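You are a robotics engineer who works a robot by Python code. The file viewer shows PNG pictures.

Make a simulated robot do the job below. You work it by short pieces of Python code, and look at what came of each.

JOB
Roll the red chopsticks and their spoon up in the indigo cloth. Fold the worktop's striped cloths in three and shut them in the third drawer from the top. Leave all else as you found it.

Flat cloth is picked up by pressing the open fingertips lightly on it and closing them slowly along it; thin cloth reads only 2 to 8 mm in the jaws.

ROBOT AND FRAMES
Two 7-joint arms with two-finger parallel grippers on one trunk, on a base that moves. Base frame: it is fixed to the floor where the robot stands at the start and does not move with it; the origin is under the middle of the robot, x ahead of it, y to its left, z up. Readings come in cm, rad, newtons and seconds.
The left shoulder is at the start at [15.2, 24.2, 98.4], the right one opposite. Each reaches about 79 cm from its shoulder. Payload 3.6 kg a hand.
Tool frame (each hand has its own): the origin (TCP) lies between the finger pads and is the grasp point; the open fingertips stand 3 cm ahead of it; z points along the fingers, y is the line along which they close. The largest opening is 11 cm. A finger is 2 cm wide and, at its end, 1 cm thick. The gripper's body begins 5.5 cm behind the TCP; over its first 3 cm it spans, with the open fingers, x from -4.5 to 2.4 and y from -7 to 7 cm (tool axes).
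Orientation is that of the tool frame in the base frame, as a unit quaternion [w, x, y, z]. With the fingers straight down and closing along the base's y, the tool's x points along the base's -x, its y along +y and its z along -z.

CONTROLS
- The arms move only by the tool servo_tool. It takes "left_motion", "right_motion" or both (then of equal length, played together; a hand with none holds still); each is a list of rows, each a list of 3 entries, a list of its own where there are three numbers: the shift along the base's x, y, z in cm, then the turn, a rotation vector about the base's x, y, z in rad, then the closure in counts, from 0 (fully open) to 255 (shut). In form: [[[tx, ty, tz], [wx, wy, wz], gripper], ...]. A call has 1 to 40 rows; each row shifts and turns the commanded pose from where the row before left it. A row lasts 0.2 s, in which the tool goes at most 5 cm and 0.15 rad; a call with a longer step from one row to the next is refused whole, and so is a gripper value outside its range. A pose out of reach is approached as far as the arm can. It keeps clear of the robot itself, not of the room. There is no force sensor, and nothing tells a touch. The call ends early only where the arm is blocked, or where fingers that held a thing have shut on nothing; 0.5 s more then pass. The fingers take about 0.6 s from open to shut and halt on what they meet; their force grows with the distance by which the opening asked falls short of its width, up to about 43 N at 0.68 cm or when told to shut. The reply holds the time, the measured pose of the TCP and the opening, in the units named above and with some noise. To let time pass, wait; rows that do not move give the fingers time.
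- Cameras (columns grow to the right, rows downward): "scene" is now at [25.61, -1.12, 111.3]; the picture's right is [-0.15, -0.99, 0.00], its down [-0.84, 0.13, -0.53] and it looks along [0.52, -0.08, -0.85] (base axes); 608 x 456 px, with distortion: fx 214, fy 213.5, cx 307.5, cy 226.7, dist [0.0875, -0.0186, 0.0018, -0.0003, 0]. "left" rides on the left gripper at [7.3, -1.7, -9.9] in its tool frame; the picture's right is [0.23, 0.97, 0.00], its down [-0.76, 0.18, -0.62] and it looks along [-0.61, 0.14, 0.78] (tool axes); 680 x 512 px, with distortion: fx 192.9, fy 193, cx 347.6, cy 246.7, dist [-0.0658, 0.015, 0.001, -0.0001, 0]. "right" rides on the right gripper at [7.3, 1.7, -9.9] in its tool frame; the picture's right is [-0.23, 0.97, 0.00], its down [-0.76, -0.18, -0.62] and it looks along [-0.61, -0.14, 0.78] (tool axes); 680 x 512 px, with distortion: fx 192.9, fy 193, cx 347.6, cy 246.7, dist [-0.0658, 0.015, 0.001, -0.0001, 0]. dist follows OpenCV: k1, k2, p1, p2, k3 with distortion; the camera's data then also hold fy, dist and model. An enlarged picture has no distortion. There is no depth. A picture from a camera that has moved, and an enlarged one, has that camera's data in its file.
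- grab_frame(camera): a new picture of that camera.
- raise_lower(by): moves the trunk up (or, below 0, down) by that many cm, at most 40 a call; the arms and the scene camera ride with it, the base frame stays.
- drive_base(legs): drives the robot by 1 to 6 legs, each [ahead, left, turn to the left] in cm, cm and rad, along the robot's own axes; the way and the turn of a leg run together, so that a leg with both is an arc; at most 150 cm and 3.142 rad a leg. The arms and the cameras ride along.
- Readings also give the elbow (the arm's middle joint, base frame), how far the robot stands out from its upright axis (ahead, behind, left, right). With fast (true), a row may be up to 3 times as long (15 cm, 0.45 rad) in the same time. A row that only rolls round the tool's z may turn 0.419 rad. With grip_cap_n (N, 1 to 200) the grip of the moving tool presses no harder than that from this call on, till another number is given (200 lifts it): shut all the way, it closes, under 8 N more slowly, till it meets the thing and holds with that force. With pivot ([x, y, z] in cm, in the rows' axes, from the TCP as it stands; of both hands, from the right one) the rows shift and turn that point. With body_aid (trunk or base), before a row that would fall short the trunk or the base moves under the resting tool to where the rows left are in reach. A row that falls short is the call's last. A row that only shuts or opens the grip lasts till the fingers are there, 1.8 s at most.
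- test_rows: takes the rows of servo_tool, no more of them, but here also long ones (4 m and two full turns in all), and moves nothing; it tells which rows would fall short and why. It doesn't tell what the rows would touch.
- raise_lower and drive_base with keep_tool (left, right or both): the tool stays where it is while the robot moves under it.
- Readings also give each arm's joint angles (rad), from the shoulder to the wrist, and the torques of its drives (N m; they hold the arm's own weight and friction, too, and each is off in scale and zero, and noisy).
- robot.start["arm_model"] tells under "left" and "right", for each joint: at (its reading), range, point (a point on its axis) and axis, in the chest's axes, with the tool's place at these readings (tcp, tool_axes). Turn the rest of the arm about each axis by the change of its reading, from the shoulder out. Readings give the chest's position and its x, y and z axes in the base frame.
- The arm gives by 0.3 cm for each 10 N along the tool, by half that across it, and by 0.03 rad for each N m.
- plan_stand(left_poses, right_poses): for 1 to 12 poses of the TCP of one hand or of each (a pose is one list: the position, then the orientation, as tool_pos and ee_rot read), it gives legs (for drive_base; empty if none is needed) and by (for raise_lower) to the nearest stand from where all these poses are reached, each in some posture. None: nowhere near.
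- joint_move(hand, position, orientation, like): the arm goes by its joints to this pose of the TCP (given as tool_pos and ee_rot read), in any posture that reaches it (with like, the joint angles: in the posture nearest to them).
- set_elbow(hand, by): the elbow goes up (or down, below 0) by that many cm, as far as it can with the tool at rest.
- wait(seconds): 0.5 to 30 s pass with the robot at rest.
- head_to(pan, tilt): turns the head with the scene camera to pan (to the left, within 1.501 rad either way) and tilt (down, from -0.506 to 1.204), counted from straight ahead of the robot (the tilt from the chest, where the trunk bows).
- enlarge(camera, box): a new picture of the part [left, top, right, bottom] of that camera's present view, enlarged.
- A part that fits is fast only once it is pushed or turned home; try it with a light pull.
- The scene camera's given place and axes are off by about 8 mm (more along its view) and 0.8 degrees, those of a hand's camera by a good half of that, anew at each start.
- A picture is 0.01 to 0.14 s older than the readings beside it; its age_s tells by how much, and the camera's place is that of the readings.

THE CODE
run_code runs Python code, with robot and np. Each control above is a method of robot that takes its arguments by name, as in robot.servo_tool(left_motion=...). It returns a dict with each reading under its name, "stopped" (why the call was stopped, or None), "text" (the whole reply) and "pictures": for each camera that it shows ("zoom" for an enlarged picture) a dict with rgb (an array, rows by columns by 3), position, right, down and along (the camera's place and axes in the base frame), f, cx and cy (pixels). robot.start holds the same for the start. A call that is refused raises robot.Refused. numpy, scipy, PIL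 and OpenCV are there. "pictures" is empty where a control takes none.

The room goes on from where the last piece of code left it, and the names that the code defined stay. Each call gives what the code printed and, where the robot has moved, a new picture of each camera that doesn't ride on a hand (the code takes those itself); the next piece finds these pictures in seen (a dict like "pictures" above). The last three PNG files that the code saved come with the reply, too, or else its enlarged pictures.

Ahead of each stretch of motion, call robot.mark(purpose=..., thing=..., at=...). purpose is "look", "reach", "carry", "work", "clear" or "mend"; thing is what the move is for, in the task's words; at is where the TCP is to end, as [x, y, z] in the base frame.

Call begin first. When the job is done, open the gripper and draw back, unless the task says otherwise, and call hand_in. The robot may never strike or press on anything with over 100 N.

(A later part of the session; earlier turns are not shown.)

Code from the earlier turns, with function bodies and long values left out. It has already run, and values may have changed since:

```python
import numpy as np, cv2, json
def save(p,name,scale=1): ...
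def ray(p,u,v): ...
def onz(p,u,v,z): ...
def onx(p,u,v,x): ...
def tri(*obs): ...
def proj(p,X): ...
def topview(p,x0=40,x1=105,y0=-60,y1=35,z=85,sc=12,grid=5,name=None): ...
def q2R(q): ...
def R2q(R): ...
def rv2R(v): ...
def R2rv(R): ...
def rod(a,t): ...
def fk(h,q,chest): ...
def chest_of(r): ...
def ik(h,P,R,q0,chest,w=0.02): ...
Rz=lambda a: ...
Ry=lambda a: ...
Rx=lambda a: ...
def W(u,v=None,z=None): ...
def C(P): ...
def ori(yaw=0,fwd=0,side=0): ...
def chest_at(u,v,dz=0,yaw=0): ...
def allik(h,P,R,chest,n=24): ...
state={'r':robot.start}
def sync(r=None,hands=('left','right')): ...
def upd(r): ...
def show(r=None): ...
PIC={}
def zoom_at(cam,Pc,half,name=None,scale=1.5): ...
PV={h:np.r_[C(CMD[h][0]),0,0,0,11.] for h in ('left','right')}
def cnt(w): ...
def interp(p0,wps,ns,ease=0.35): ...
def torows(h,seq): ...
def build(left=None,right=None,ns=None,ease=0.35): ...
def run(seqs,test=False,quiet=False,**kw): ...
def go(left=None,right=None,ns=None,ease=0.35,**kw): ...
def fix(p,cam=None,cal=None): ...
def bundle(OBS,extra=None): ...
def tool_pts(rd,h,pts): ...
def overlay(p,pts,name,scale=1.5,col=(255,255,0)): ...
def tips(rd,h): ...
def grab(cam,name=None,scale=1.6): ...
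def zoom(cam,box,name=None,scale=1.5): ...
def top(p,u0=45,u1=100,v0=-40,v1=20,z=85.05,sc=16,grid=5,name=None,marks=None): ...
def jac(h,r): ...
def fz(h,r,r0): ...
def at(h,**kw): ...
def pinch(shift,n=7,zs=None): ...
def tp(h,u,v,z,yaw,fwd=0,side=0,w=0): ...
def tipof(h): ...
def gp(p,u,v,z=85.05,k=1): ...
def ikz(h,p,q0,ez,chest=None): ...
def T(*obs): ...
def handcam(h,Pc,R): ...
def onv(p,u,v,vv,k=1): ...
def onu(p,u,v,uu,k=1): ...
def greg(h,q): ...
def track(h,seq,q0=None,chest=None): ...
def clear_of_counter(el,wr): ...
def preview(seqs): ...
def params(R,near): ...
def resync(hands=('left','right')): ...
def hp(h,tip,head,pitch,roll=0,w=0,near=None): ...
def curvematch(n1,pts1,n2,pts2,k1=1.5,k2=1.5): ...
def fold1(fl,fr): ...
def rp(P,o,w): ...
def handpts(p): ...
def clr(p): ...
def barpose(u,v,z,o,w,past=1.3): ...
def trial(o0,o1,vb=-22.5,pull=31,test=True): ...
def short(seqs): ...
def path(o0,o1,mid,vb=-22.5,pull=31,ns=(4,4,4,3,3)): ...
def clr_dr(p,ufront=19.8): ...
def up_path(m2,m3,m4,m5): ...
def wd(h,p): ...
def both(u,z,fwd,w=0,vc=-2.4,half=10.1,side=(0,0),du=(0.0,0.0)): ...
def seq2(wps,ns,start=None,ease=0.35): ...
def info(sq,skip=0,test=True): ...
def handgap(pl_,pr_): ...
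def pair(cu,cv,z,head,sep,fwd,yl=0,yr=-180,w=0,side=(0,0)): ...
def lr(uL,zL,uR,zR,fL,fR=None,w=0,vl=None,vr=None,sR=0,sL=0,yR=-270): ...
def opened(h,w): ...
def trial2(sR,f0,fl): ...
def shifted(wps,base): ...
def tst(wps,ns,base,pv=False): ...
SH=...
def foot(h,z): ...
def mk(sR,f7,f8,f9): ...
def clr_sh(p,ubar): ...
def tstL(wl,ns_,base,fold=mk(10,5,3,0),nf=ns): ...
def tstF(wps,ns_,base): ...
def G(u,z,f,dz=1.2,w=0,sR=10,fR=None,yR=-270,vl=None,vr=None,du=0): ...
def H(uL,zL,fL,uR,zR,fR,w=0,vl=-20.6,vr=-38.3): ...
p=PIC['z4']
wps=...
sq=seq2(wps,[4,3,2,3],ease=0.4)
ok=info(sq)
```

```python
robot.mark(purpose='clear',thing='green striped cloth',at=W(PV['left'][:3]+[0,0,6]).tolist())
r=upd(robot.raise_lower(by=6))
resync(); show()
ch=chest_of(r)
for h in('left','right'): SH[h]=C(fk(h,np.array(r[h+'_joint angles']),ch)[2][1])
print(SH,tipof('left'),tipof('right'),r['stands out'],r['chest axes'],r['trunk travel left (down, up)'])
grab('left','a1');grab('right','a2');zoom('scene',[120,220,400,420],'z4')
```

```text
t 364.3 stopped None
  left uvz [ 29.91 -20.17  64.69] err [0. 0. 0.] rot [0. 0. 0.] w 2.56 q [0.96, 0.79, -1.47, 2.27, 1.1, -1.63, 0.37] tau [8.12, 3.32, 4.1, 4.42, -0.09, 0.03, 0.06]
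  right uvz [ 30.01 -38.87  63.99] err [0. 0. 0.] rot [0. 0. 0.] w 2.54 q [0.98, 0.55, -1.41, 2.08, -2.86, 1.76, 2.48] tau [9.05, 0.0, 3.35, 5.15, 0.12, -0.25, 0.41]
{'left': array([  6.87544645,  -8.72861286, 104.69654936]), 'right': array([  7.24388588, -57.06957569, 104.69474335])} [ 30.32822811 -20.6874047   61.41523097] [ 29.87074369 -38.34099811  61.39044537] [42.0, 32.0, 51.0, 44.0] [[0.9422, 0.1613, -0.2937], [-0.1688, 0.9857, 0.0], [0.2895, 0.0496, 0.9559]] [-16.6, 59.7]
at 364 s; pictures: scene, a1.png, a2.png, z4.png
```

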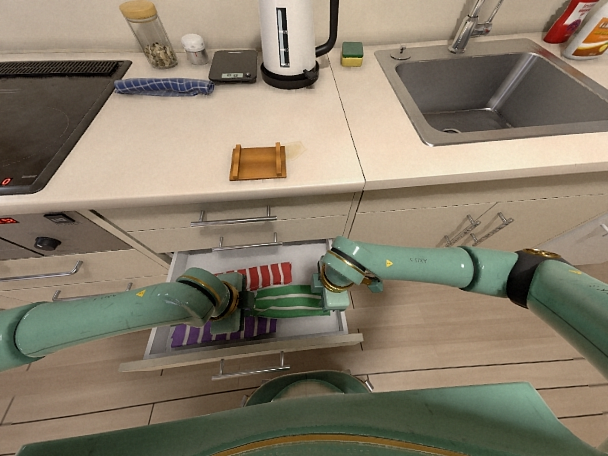

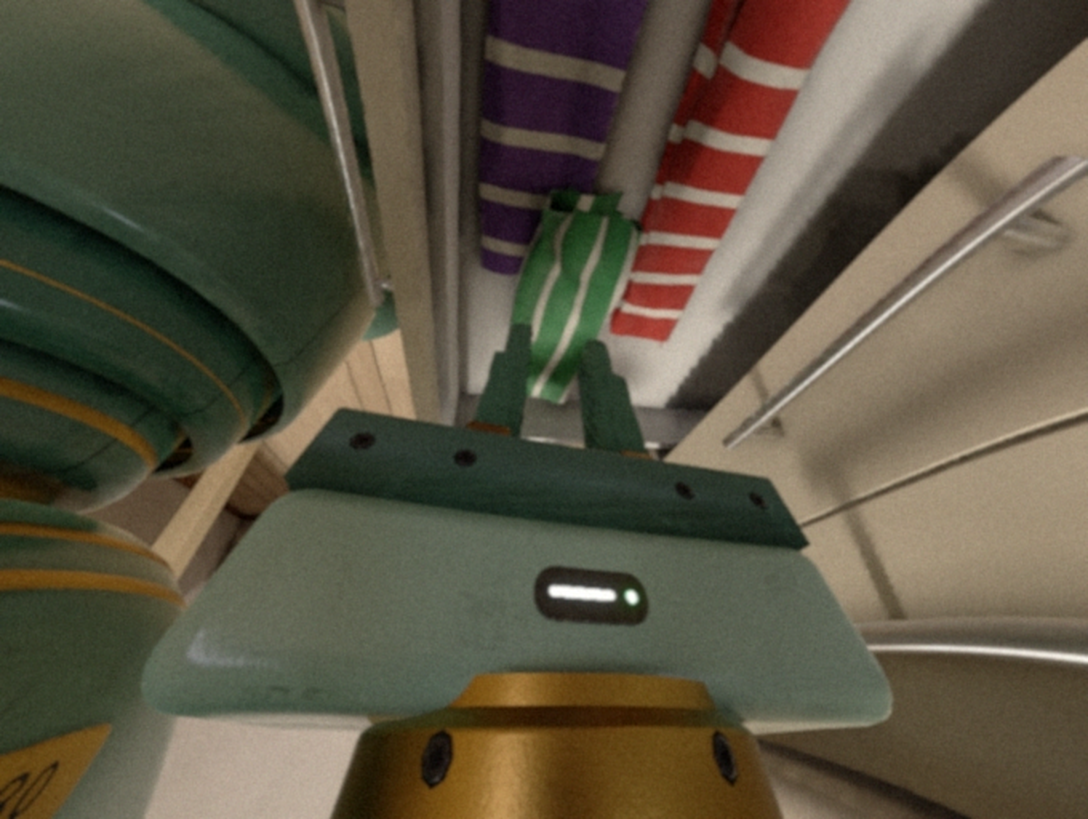

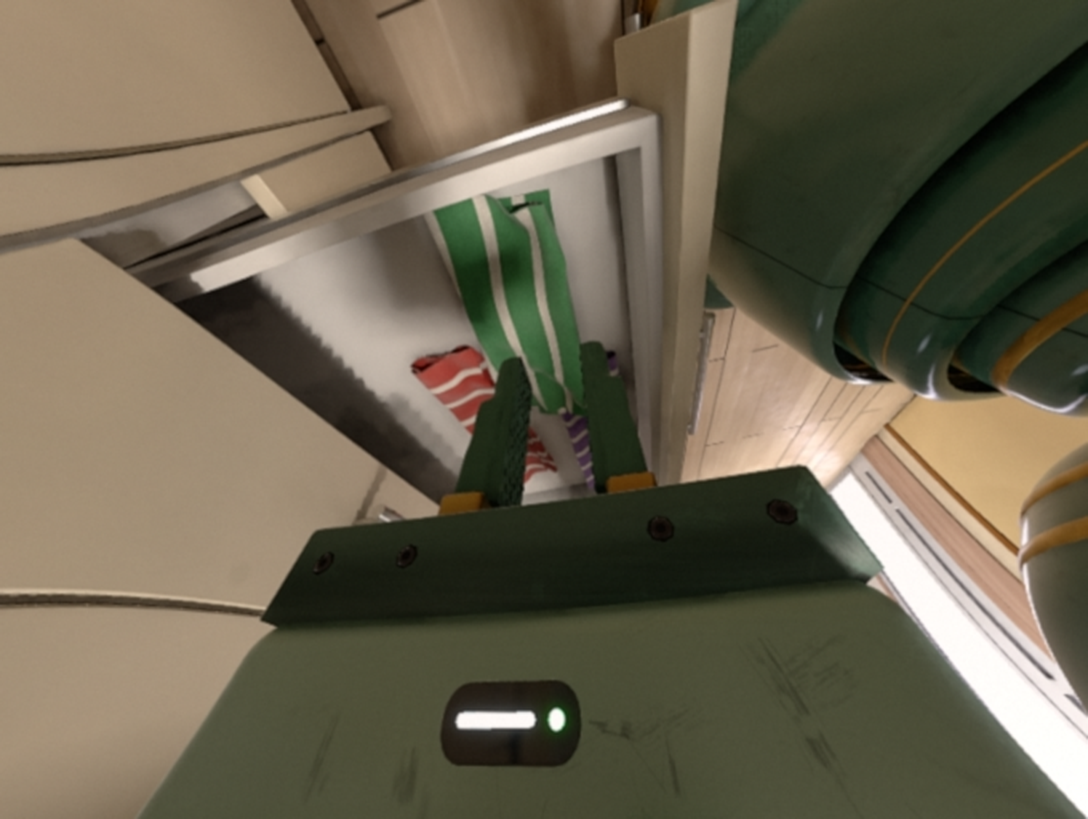

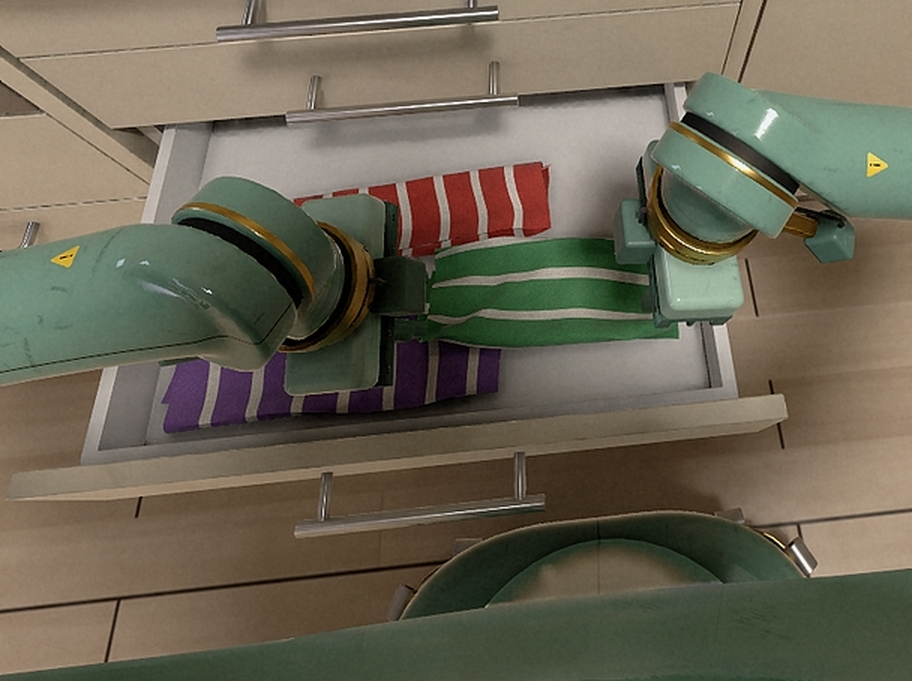

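```python
print('bar R',T(('z4',545,500,1.5),('a1',378,303,1.6)),T(('z4',545,500,1.5),('a2',709,313,1.6)),T(('a1',378,303,1.6),('a2',709,313,1.6)))
print('bar L',T(('z4',295,532,1.5),('a2',690,433,1.6)))
print('posts',gp(PIC['z4'],322,521,48.6,1.5),gp(PIC['z4'],521,497,48.6,1.5))
print('h2',gp(PIC['z4'],287,119,61.6,1.5),gp(PIC['z4'],518,101,61.6,1.5),T(('z4',518,101,1.5),('a1',727,443,1.6)))
def own(p,ubar=15.9):
    P=handpts(p); uf=ubar+3.3
    return round(float(np.hypot(np.maximum(np.maximum(uf-P[:,0],P[:,0]-uf-2.5),0),np.maximum(P[:,2]-55.2,0)).min()),1)
res={}
for o in[(-90,54,-32),(-90,50,-25),(-90,50,-15)]:
  for vb in(-15.5,-18.8):
    wl=[tp('left',24,-17.5,61.5,-90,20,(o[2]-10)/2,3),tp('left',17,vb+1.5,59,-90,38,o[2],3.2),barpose(15.9,vb,48.5,o,3.2,-6),barpose(15.9,vb,48.5,o,3.2,0.8),barpose(46.25,vb,48.5,o,3.2,0.8)]
    s=interp(PV['left'],wl,[4,4,4,4,12])
    print(o,vb,short({'left':s}),'wd %.1f %.1f'%(min(wd('left',p_) for p_ in s),max(wd('left',p_) for p_ in s)),[own(p_) for p_ in s[:16]])
    preview({'left':s})
```

```text
bar R (array([ 16.79, -28.99,  47.54]), [0.11, 0.11]) (array([ 16.5 , -29.18,  49.2 ]), [0.23, 0.23]) (array([ 16.53, -28.73,  48.3 ]), [0.61, 0.61])
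bar L (array([16.35, -9.29, 49.33]), [0.04, 0.04])
posts [ 16.85 -11.11  48.6 ] [ 17.07 -27.07  48.6 ]
h2 [46.56 -8.89 61.6 ] [ 46.54 -28.89  61.6 ] (array([ 46.85, -28.81,  61.14]), [0.07, 0.07])
(-90, 54, -32) -15.5 every row is in reach wd 25.6 52.1 [8.0, 6.9, 5.9, 5.5, 5.0, 4.3, 4.1, 4.2, 4.0, 3.9, 4.9, 5.5, 5.0, 3.9, 2.4, 0.8]
left q_end [ 0.83  0.68 -1.63  1.25 -1.52 -0.46  1.55] elbow_end [20.  9. 82.] min clear 15.6 j5 range -1.52 1.01 j7 0.29 1.55 err 0.00 0.000
(-90, 54, -32) -18.8 every row is in reach wd 25.6 52.0 [8.0, 6.9, 5.9, 5.5, 5.0, 4.3, 4.1, 4.2, 4.0, 3.9, 4.9, 5.5, 5.0, 3.9, 2.4, 0.8]
left q_end [ 0.81  0.62 -1.59  1.26 -1.38 -0.44  1.36] elbow_end [20.  7. 81.] min clear 15.6 j5 range -1.40 1.01 j7 0.28 1.36 err 0.00 0.000
(-90, 50, -25) -15.5 every row is in reach wd 25.1 50.4 [8.0, 6.9, 6.0, 5.5, 5.1, 4.4, 4.1, 4.3, 4.2, 4.1, 4.9, 5.5, 5.0, 3.9, 2.3, 0.7]
left q_end [ 0.85  0.69 -1.64  1.36 -0.91 -0.47  1.  ] elbow_end [20.  9. 83.] min clear 15.8 j5 range -1.18 1.01 j7 0.35 1.19 err 0.00 0.000
(-90, 50, -25) -18.8 left hand would fall short: row 14, 15 (row 14: the arm would meet the robot's body; short by 1.4 cm and 0.0 rad; another posture of the arm reaches the last pose; with body_aid the robot looks for a place from which the rows are  wd 25.2 50.3 [8.0, 6.9, 6.0, 5.5, 5.1, 4.4, 4.1, 4.3, 4.2, 4.1, 4.9, 5.5, 5.0, 3.9, 2.3, 0.7]
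left q_end [ 0.86  0.62 -1.66  1.36 -0.77 -0.52  0.89] elbow_end [21.  7. 82.] min clear 15.8 j5 range -1.10 1.01 j7 0.34 1.10 err 0.00 0.000
(-90, 50, -15) -15.5 every row is in reach wd 24.6 49.1 [8.0, 7.0, 6.0, 5.6, 5.2, 4.5, 4.3, 4.4, 4.4, 4.5, 5.3, 5.9, 5.4, 4.1, 2.5, 0.8]
left q_end [ 0.92  0.64 -1.76  1.43 -0.47 -0.77  0.8 ] elbow_end [22.  8. 83.] min clear 16.7 j5 range -0.86 1.02 j7 0.38 1.11 err 0.00 0.000
(-90, 50, -15) -18.8 left hand would fall short: row 12, 13, 14, 15, 16 (row 12: the arm would meet the robot's body; short by 0.4 cm and 0.0 rad; another posture of the arm reaches the last pose; with body_aid the robot looks for a place from which t wd 24.7 49.3 [8.0, 7.0, 6.0, 5.6, 5.2, 4.5, 4.3, 4.4, 4.4, 4.5, 5.3, 5.9, 5.4, 4.1, 2.5, 0.8]
left q_end [ 0.93  0.57 -1.77  1.42 -0.39 -0.83  0.77] elbow_end [23.  6. 82.] min clear 16.7 j5 range -0.79 1.02 j7 0.38 1.06 err 0.00 0.000
at 364 s; pictures: scene
```

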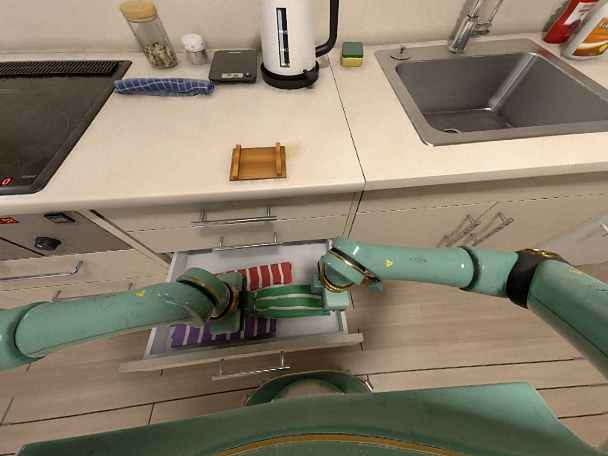

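```python
o=(-90,54,-32); vb=-16.8; ub=16.5
wl=[tp('left',24.3,-17.8,61,-90,20,-21,3),tp('left',17.3,vb+1.8,58,-90,39,-31,3.4),barpose(ub,vb,48.5,o,3.4,-5.2)]
s=interp(PV['left'],wl,[4,4,5],0.3)
print([own(p_,ub) for p_ in s],[round(wd('left',p_),1) for p_ in s])
s2=interp(PV['left'],wl+[barpose(ub,vb,48.5,o,3.4,0.8),barpose(46.7,vb,48.5,o,3.4,0.8)],[4,4,5,4,12])
tx=short({'left':s2}); print(tx)
if 'every row' in tx and 'every row' in short({'left':s}):
    robot.mark(purpose='reach',thing='third drawer, its handle',at=W(barpose(ub,vb,48.5,o,3.4,0.8)[:3]).tolist())
    run({'left':s})
    grab('left','a1');zoom('scene',[140,235,360,385],'z4')
```

```text
[7.7, 6.6, 5.5, 5.0, 4.3, 3.6, 3.5, 3.9, 3.3, 3.0, 3.6, 4.4, 4.9] [np.float64(29.7), np.float64(28.1), np.float64(26.9), np.float64(26.2), np.float64(26.5), np.float64(27.8), np.float64(29.9), np.float64(32.1), np.float64(34.5), np.float64(37.4), np.float64(40.3), np.float64(42.6), np.float64(44.0)]
every row is in reach
left rows 13 max step 2.49 cm 0.105 rad
t 367.6 stopped None
  left uvz [ 10.78 -12.44  52.62] err [-0.09  0.01  0.03] rot [-0.003  0.005 -0.001] w 3.48 q [0.08, 0.96, -1.56, 1.7, -1.49, -1.05, 1.3] tau [-2.43, 7.15, -0.76, 3.96, -0.5, -0.38, -0.09]
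  right uvz [ 29.97 -38.85  64.1 ] err [-0.05  0.02  0.11] rot [0. 0. 0.] w 2.54 q [0.98, 0.55, -1.41, 2.08, -2.86, 1.76, 2.48] tau [8.78, -0.58, 3.67, 4.88, 0.13, -0.33, 0.39]
at 368 s; pictures: scene, a1.png, z4.png
```

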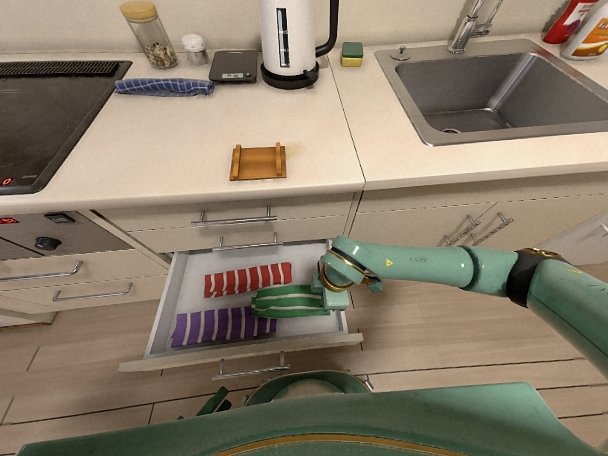

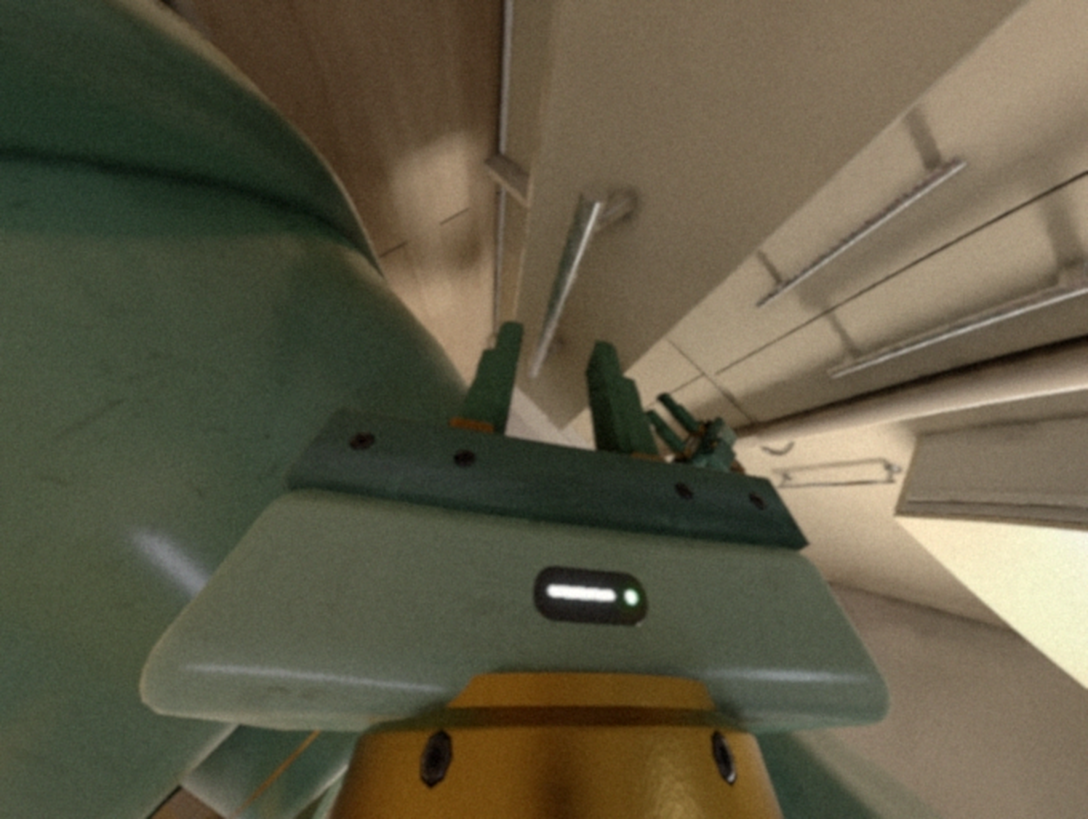

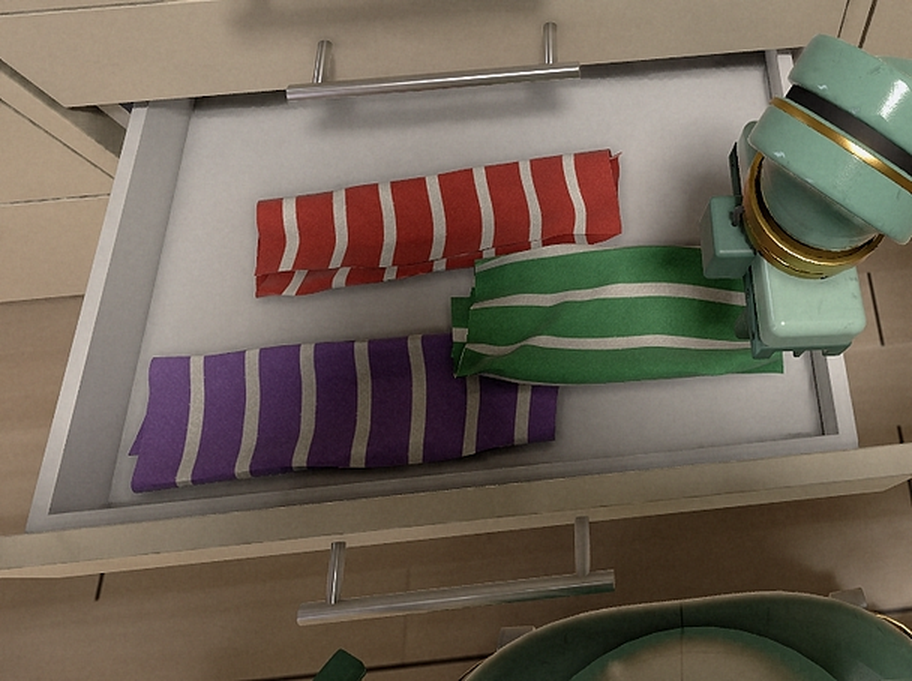

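```python
print('bar L',T(('z4',300,616,1.5),('a1',593,198,1.6)),'bar R',T(('z4',614,580,1.5),('a1',534,376,1.6)))
p=PIC['a1']; q=fix(p)
R=ori(*o); P0=np.array(state['r']['left_tool_pos'])
for k,v in PIC.items():
    rd=v.get('rd',{}); print(k,v.get('cam'),rd.get('time_s'),rd.get('head pan, tilt'),v['rgb'].shape[:2],end=' | ')
import glob
print(sorted(glob.glob('*.png')))
```

```text
bar L (array([16.36, -9.02, 48.19]), [0.0, 0.0]) bar R (array([ 16.67, -28.9 ,  48.14]), [0.15, 0.15])
S1 scene None None (456, 608) | L1 left None None (512, 680) | R1 right None None (512, 680) | R2 right None None (512, 680) | S2 scene None None (456, 608) | zR2 right 5.4 [-0.154, 1.016] (513, 680) | zS2 scene 5.4 [-0.154, 1.016] (454, 608) | a left 332.7 [-0.099, 1.002] (513, 680) | b right 332.7 [-0.099, 1.002] (513, 680) | c scene 331.2 [-0.099, 1.002] (454, 608) | d scene 157.9 [0.0, 0.499] (454, 608) | zs_red scene 102.6 [-0.154, 1.016] (454, 608) | zr_red right 102.6 [-0.154, 1.016] (513, 680) | zs_gp scene 102.6 [-0.154, 1.016] (454, 608) | c0 left 140.5 [0.0, 0.499] (513, 680) | b0 right 283.4 [-0.099, 1.002] (513, 680) | e scene 157.9 [0.0, 0.499] (454, 608) | f right 157.9 [0.0, 0.499] (513, 680) | hs scene 186.3 [-0.099, 1.0] (454, 608) | s_now scene 186.3 [-0.099, 1.0] (456, 608) | h3a right 190.5 [-0.099, 1.0] (512, 680) | h3s scene 190.5 [-0.099, 1.0] (456, 608) | h3b right 190.5 [-0.099, 1.0] (512, 680) | hs2 scene 190.5 [-0.099, 1.0] (454, 608) | h3c right 192.3 [-0.099, 1.0] (512, 680) | h3d right 195.9 [-0.099, 1.0] (512, 680) | h3ds scene 195.9 [-0.099, 1.0] (456, 608) | dr_r scene 195.9 [-0.099, 1.0] (454, 608) | dr_l scene 195.9 [-0.099, 1.0] (454, 608) | rs0 scene 197.3 [-0.099, 1.0] (454, 608) | dr0 scene 197.3 [-0.099, 1.0] (454, 608) | rs0l left 197.3 [-0.099, 1.0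] (512, 680) | drl left 197.3 [-0.099, 1.0] (513, 680) | rs0z left 197.3 [-0.099, 1.0] (513, 680) | rs1l left 203.0 [-0.099, 1.0] (512, 680) | rs1r right 203.0 [-0.099, 1.0] (512, 680) | a2 right 364.3 [-0.099, 1.002] (512, 680) | b2 right 286.3 [-0.099, 1.002] (513, 680) | pu0 scene 222.2 [-0.099, 1.0] (454, 608) | gr0 scene 222.2 [-0.099, 1.0] (454, 608) | pg0 scene 222.2 [-0.099, 1.0] (454, 608) | pu1 scene 222.2 [-0.099, 1.0] (454, 608) | pu2 scene 222.2 [-0.099, 1.0] (454, 608) | pu3 scene 222.2 [-0.099, 1.0] (454, 608) | pl1 left 229.1 [-0.099, 1.0] (512, 680) | pr1 right 229.1 [-0.099, 1.0] (512, 680) | pr2 right 229.1 [-0.099, 1.0] (513, 680) | pl2 left 229.1 [-0.099, 1.0] (513, 680) | ps2 scene 229.1 [-0.099, 1.0] (454, 608) | hang0 scene 239.4 [-0.099, 1.0] (454, 608) | hang1 scene 243.8 [-0.099, 0.45] (454, 608) | a0 left 283.4 [-0.099, 1.002] (513, 680) | gr1 right 308.0 [-0.099, 1.002] (512, 680) | gl1 left 308.0 [-0.099, 1.002] (512, 680) | gs2 scene 308.0 [-0.099, 1.002] (454, 608) | gr2 right 308.0 [-0.099, 1.002] (513, 680) | gs3 scene 308.0 [-0.099, 1.002] (454, 608) | a1 left 367.6 [-0.099, 1.002] (512, 680) | a3 scene 349.1 [-0.099, 1.002] (456, 608) | z1 left 363.0 [-0.099, 1.002] (513, 680) | z2 right 363.0 [-0.099, 1.002] (513, 680) | z3 scene 355.3 [-0.099, 1.002] (454, 608) | z4 scene 367.6 [-0.099, 1.002] (454, 608) | ['L1.png', 'R1.png', 'R2.png', 'S1.png', 'a.png', 'a0.png', 'a1.png', 'a2.png', 'a3.png', 'b.png', 'b0.png', 'b2.png', 'c.png', 'd.png', 'dr0.png', 'dr_l.png', 'dr_r.png', 'drl.png', 'e.png', 'f.png', 'gl1.png', 'gr0.png', 'gr1.png', 'gr2.png', 'gs2.png', 'gs3.png', 'gtop.png', 'h3a.png', 'h3c.png', 'h3d.png', 'h3ds.png', 'h3s.png', 'hang0.png', 'hang1.png', 'hs.png', 'hs2.png', 'l0.png', 'ov.png', 'ov_left.png', 'ov_right.png', 'pgtop.png',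 'pl1.png', 'pl2.png', 'pr1.png', 'pr2.png', 'ps2.png', 'ptop.png', 'pu0.png', 'pu1.png', 'pu2.png', 'pu3.png', 'r0.png', 'rs0.png', 'rs0l.png', 'rs0z.png', 'rs1l.png', 'rs1r.png', 's0.png', 's_now.png', 'start.png', 't1.png', 'top.png', 'z1.png', 'z2.png', 'z3.png', 'z4.png', 'zR2.png', 'zS2.png', 'zl.png', 'zr.png', 'zr_red.png', 'zs.png', 'zs_gp.png', 'zs_red.png']
at 368 s; pictures: none, as the robot has not moved
```

```python
save(PIC['L1'],'w1.png',1.6); save(PIC['R1'],'w2.png',1.6); save(PIC['S2'],'w3.png',1.6)
```

```text
at 368 s; pictures: w1.png, w2.png, w3.png
```

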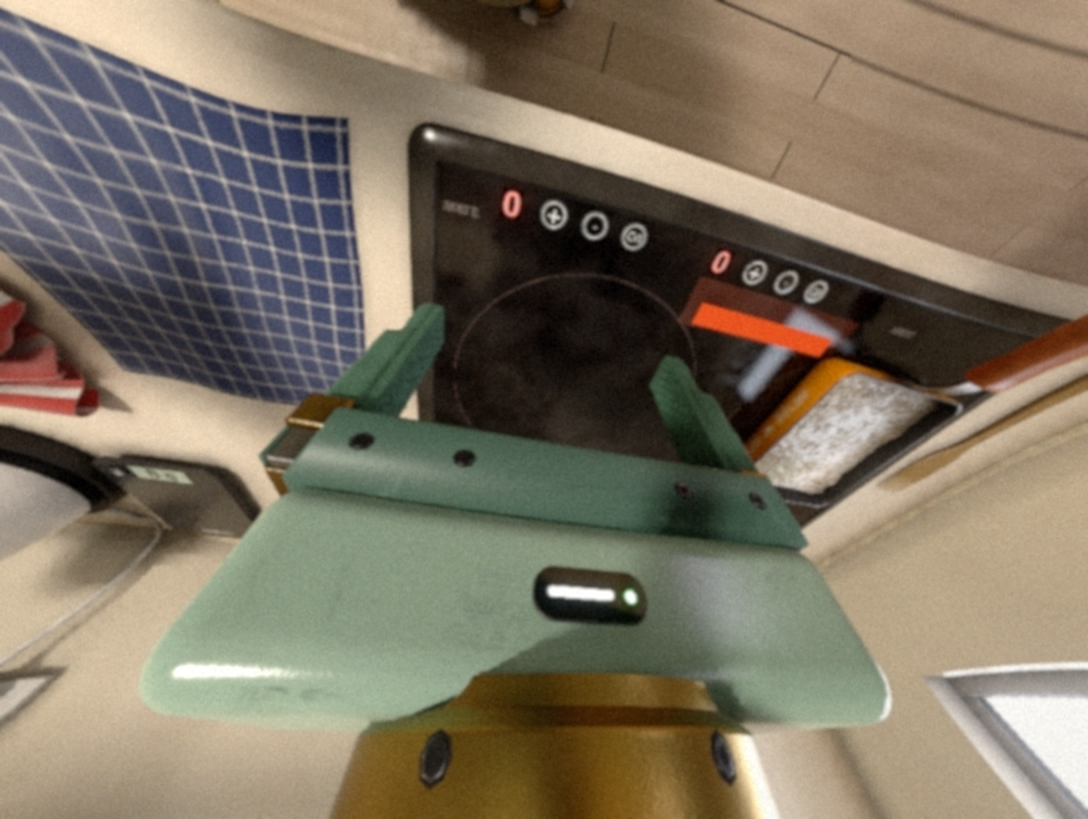

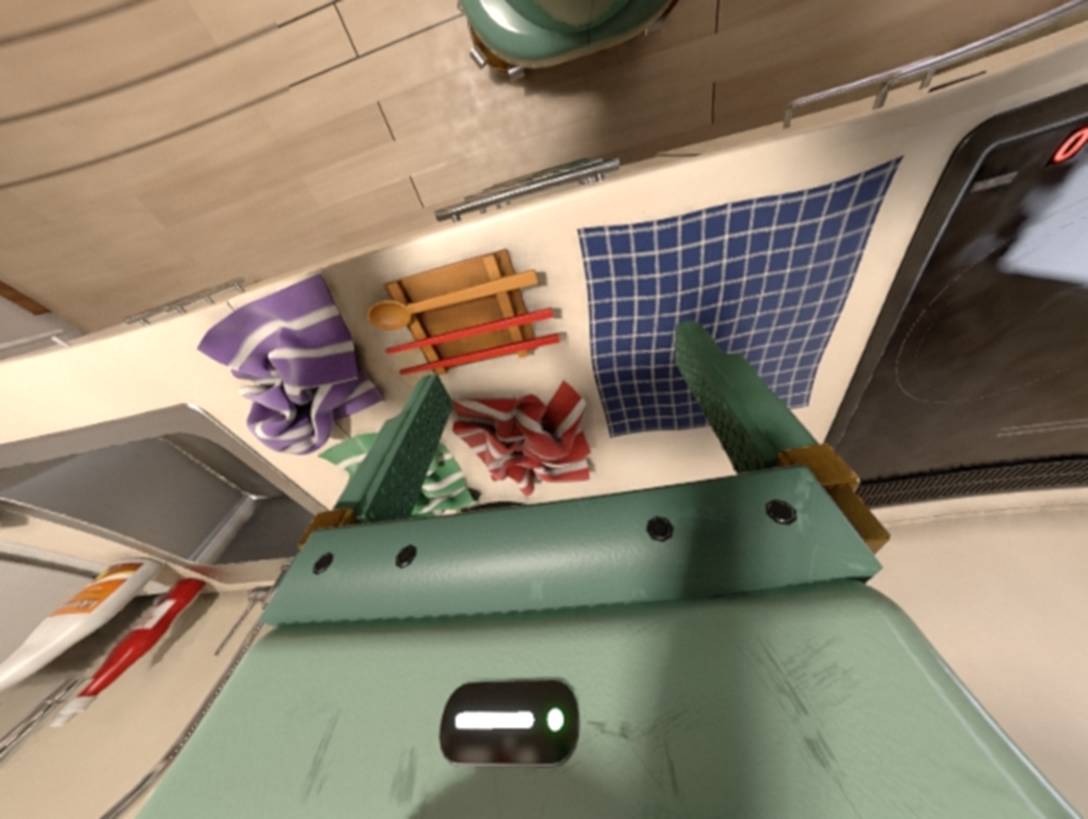

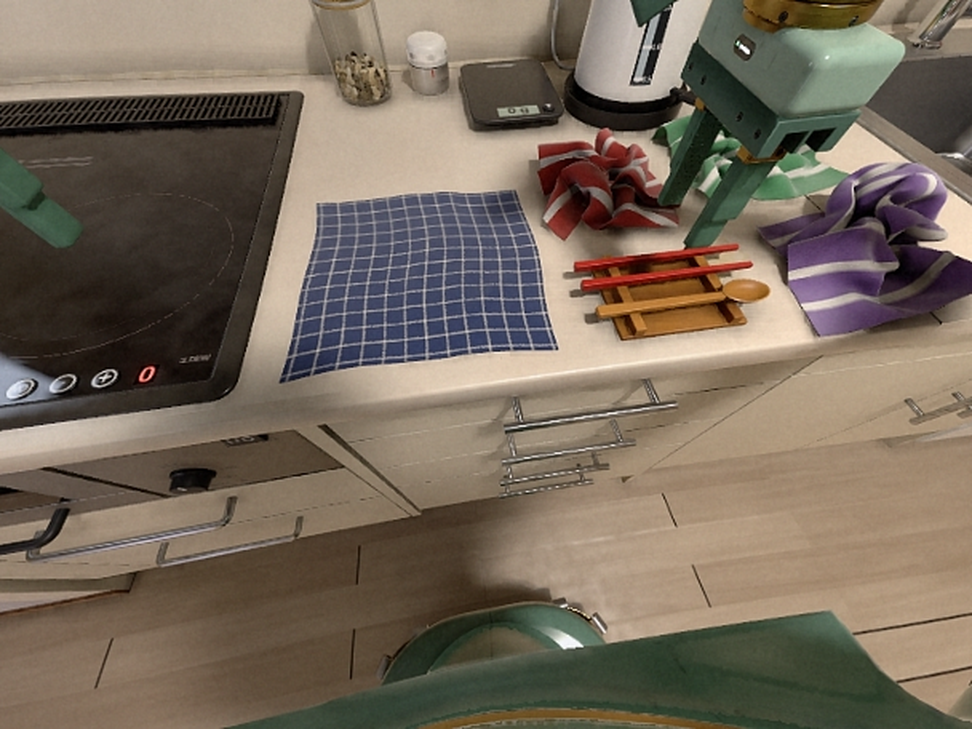

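```python
ub=16.45; zb=48.3
a=barpose(ub,vb,zb,o,3.2,0.7); b=a.copy(); b[6]=0
s=np.vstack([interp(PV['left'],[a],[4],0.4),b])
print([own(p_,ub) for p_ in s]); tx=short({'left':s}); print(tx)
if 'every row' in tx:
    robot.mark(purpose='reach',thing='third drawer, its handle',at=W(a[:3]).tolist())
    run({'left':s},grip_cap_n=25)
    r0=state['r']
    grab('left','a1')
```

```text
[4.0, 2.8, 1.6, 0.9, 1.8]
every row is in reach
left rows 5 max step 1.83 cm 0.000 rad
t 370.2 stopped None
  left uvz [ 14.88 -15.54  49.63] err [0.01 0.04 0.18] rot [-0.001 -0.001  0.002] w 1.16 q [0.16, 0.83, -1.53, 1.6, -1.47, -0.95, 1.26] tau [-2.28, 5.79, -1.27, 3.17, -0.34, 0.03, 0.07]
  right uvz [ 29.96 -38.86  64.1 ] err [-0.05  0.01  0.11] rot [0. 0. 0.] w 2.54 q [0.98, 0.55, -1.41, 2.08, -2.86, 1.76, 2.48] tau [9.08, -0.3, 3.6, 4.94, 0.14, -0.33, 0.36]
at 370 s; pictures: scene, a1.png
```

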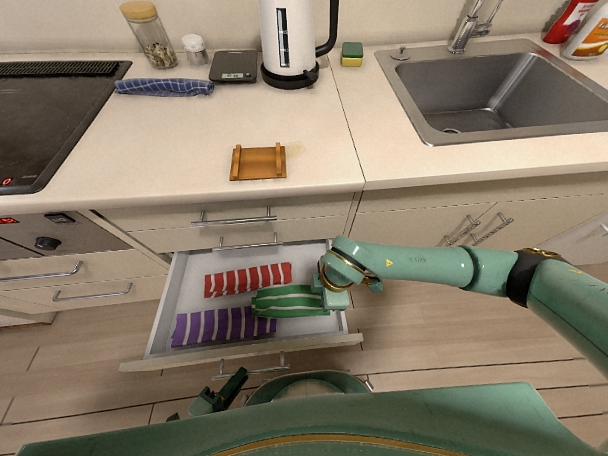

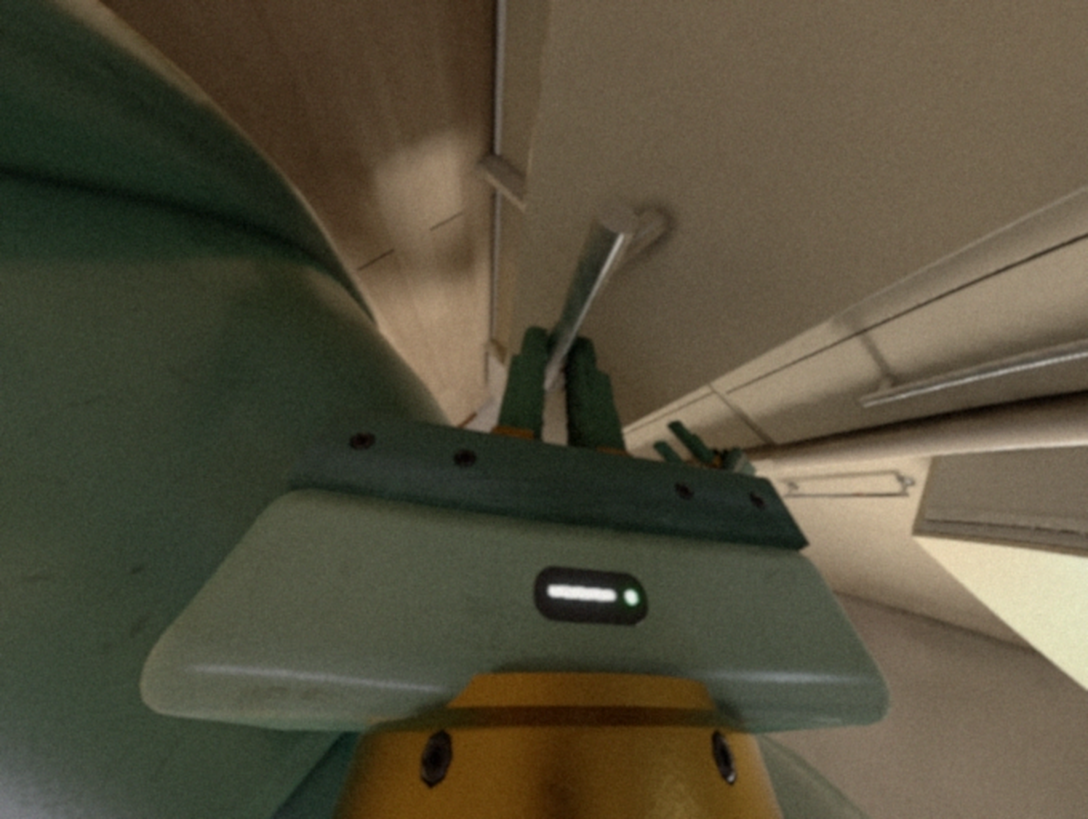

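```python
p0=PV['left'].copy(); p0[2]+=0.15
t=np.arange(1,17)/16; e=0.25*t+0.75*(3*t**2-2*t**3)
s=np.array([p0+np.r_[30.2*x,np.zeros(6)] for x in e])
tx=short({'left':s}); print(tx, clr_sh(s[-1],46.65)); preview({'left':s})
if 'every row' in tx:
    robot.mark(purpose='work',thing='third drawer, push shut',at=W(s[-1][:3]).tolist())
    run({'left':s})
    grab('left','a1');grab('right','a2');zoom('scene',[140,185,380,320],'z4')
```

```text
every row is in reach [1.8 2.8 1.3]
left q_end [ 0.77  0.65 -1.52  1.24 -1.56 -0.39  1.49] elbow_end [19.  8. 81.] min clear 15.3 j5 range -1.56 -1.38 j7 1.20 1.49 err 0.00 0.000
left rows 16 max step 2.58 cm 0.000 rad
t 373.8 stopped None
  left uvz [ 45.32 -15.37  49.84] err [0.25 0.21 0.24] rot [ 0.001 -0.     0.005] w 1.16 q [0.76, 0.66, -1.48, 1.25, -1.58, -0.37, 1.47] tau [6.12, 0.74, 2.22, 4.16, -0.3, 0.18, -0.01]
  right uvz [ 29.98 -38.85  64.11] err [-0.04  0.02  0.12] rot [0. 0. 0.] w 2.54 q [0.98, 0.55, -1.41, 2.08, -2.86, 1.76, 2.48] tau [8.61, -0.12, 3.71, 4.79, 0.15, -0.38, 0.37]
at 374 s; pictures: scene, a1.png, a2.png, z4.png
```

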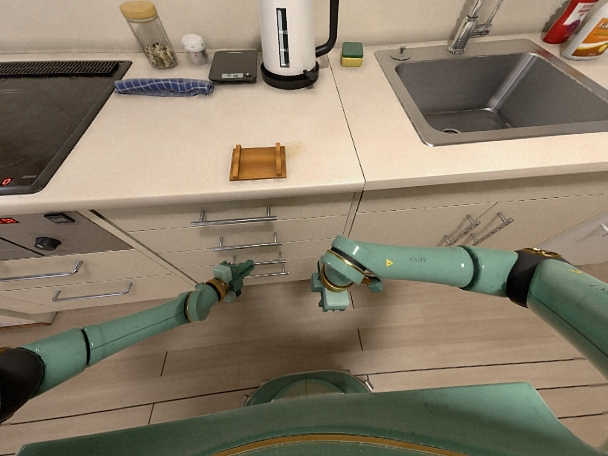

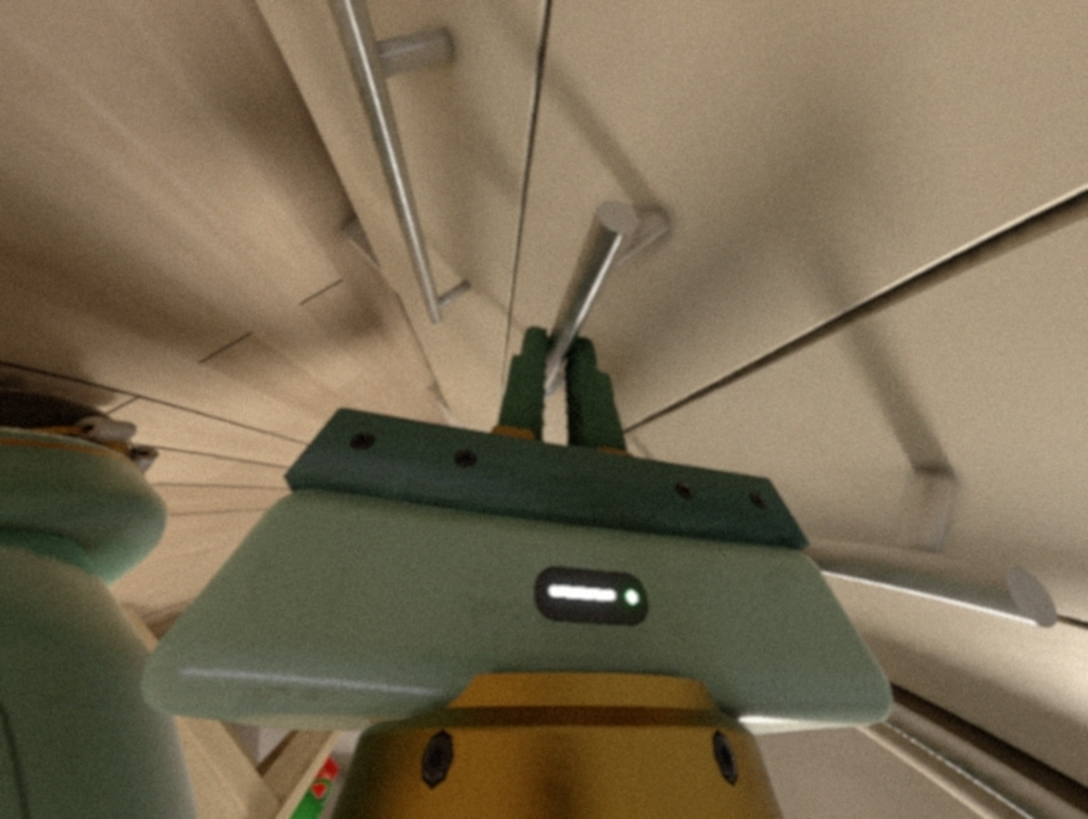

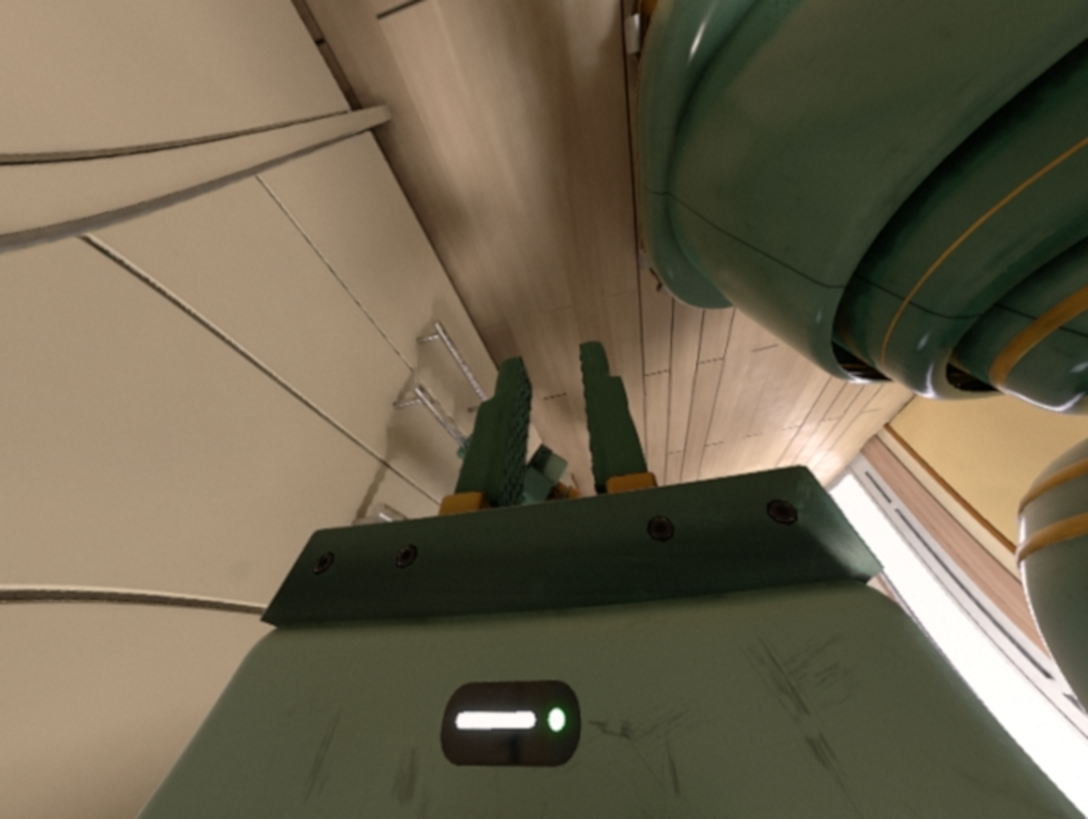

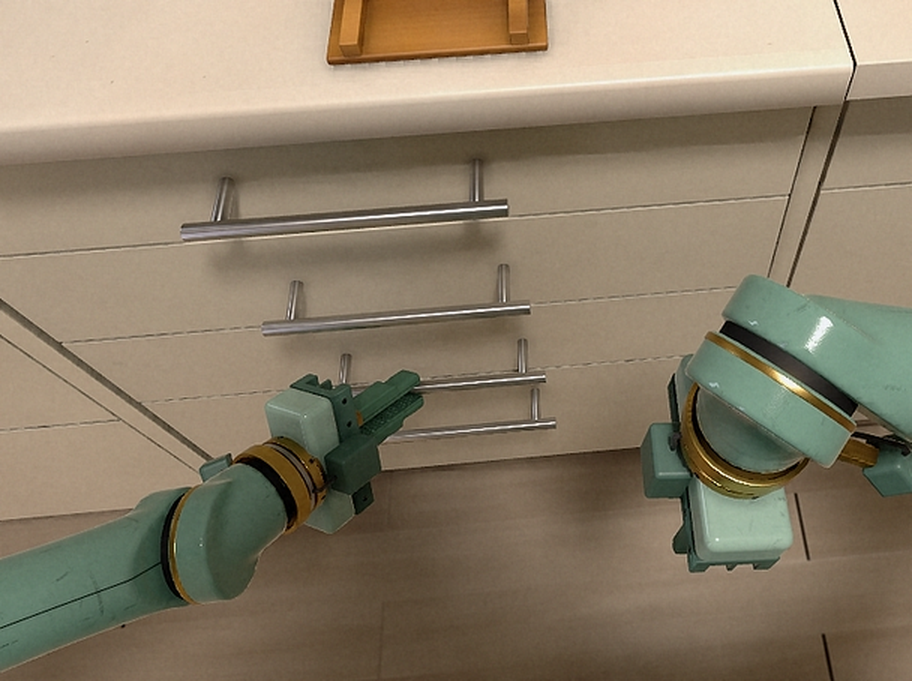

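```python
p0=PV['left'].copy(); p1=p0+np.r_[0.55,0.1,0.1,0,0,0,0]
robot.mark(purpose='work',thing='third drawer, press home',at=W(p1[:3]).tolist())
run({'left':np.array([p0+(p1-p0)*.6,p1])})
zax=C(ori(*o)[:,2])
p2=p1.copy(); p2[0]-=0.2; p2[6]=3.2
p3=p2.copy(); p3[:3]-=5*zax; p3[6]=3.6
p4=tp('left',29,-8,59,-90,40,-28,11)
sl=np.vstack([[p2],interp(p2,[p3,p4],[3,6],0.3)])
pr=PV['right'].copy(); pr2=pr+np.r_[-2,-3,2,0,0,0,0]; pr2[6]=11
sr=np.vstack([[pr],interp(pr,[pr2],[9],0.3)])
print([clr_sh(p_,46.65).tolist() for p_ in sl])
tx=short({'left':sl,'right':sr}); print(tx)
if 'every row' in tx:
    robot.mark(purpose='clear',thing='third drawer',at=W(p4[:3]).tolist())
    run({'left':sl,'right':sr},grip_cap_n=200)
    grab('left','a1');zoom('right',[20,60,340,340],'z2');zoom('scene',[140,185,380,320],'z4')
```

```text
left rows 2 max step 0.34 cm 0.000 rad
t 374.3 stopped None
  left uvz [ 45.35 -15.38  49.84] err [-0.27  0.1   0.14] rot [-0.001  0.003  0.003] w 1.16 q [0.76, 0.65, -1.48, 1.25, -1.58, -0.36, 1.48] tau [11.33, 3.36, 5.61, 2.13, 0.01, -0.74, 0.04]
  right uvz [ 29.91 -38.86  64.12] err [-0.1   0.01  0.13] rot [0. 0. 0.] w 2.54 q [0.98, 0.55, -1.41, 2.08, -2.86, 1.76, 2.48] tau [8.63, -0.42, 3.66, 4.91, 0.13, -0.33, 0.38]
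[[0.5, 2.5, -0.0], [1.2, 2.5, 0.7], [2.4, 2.5, 1.9], [3.8, 2.8, 3.3], [5.6, 4.2, 5.1], [8.1, 6.1, 7.4], [11.0, 6.9, 9.9], [13.9, 8.6, 12.3], [16.2, 10.3, 14.1], [17.6, 11.5, 15.1]]
every row is in reach
left rows 10 max step 3.87 cm 0.059 rad
right rows 10 max step 0.62 cm 0.000 rad
t 377.4 stopped None
  left uvz [27.25 -6.55 61.39] err [-0.05  0.04  0.01] rot [-0.004  0.003 -0.003] w 10.96 q [0.58, 1.34, -1.54, 2.15, -0.78, -0.49, 0.78] tau [3.0, 8.53, 2.93, 3.63, -0.41, -0.09, 0.06]
  right uvz [ 27.91 -41.81  66.09] err [-0.1   0.06  0.1 ] rot [ 0.     0.    -0.001] w 11.0 q [0.97, 0.66, -1.4, 2.23, -2.87, 1.79, 2.5] tau [8.11, 0.25, 3.35, 4.75, 0.14, -0.35, 0.39]
at 377 s; pictures: scene, a1.png, z2.png, z4.png
```

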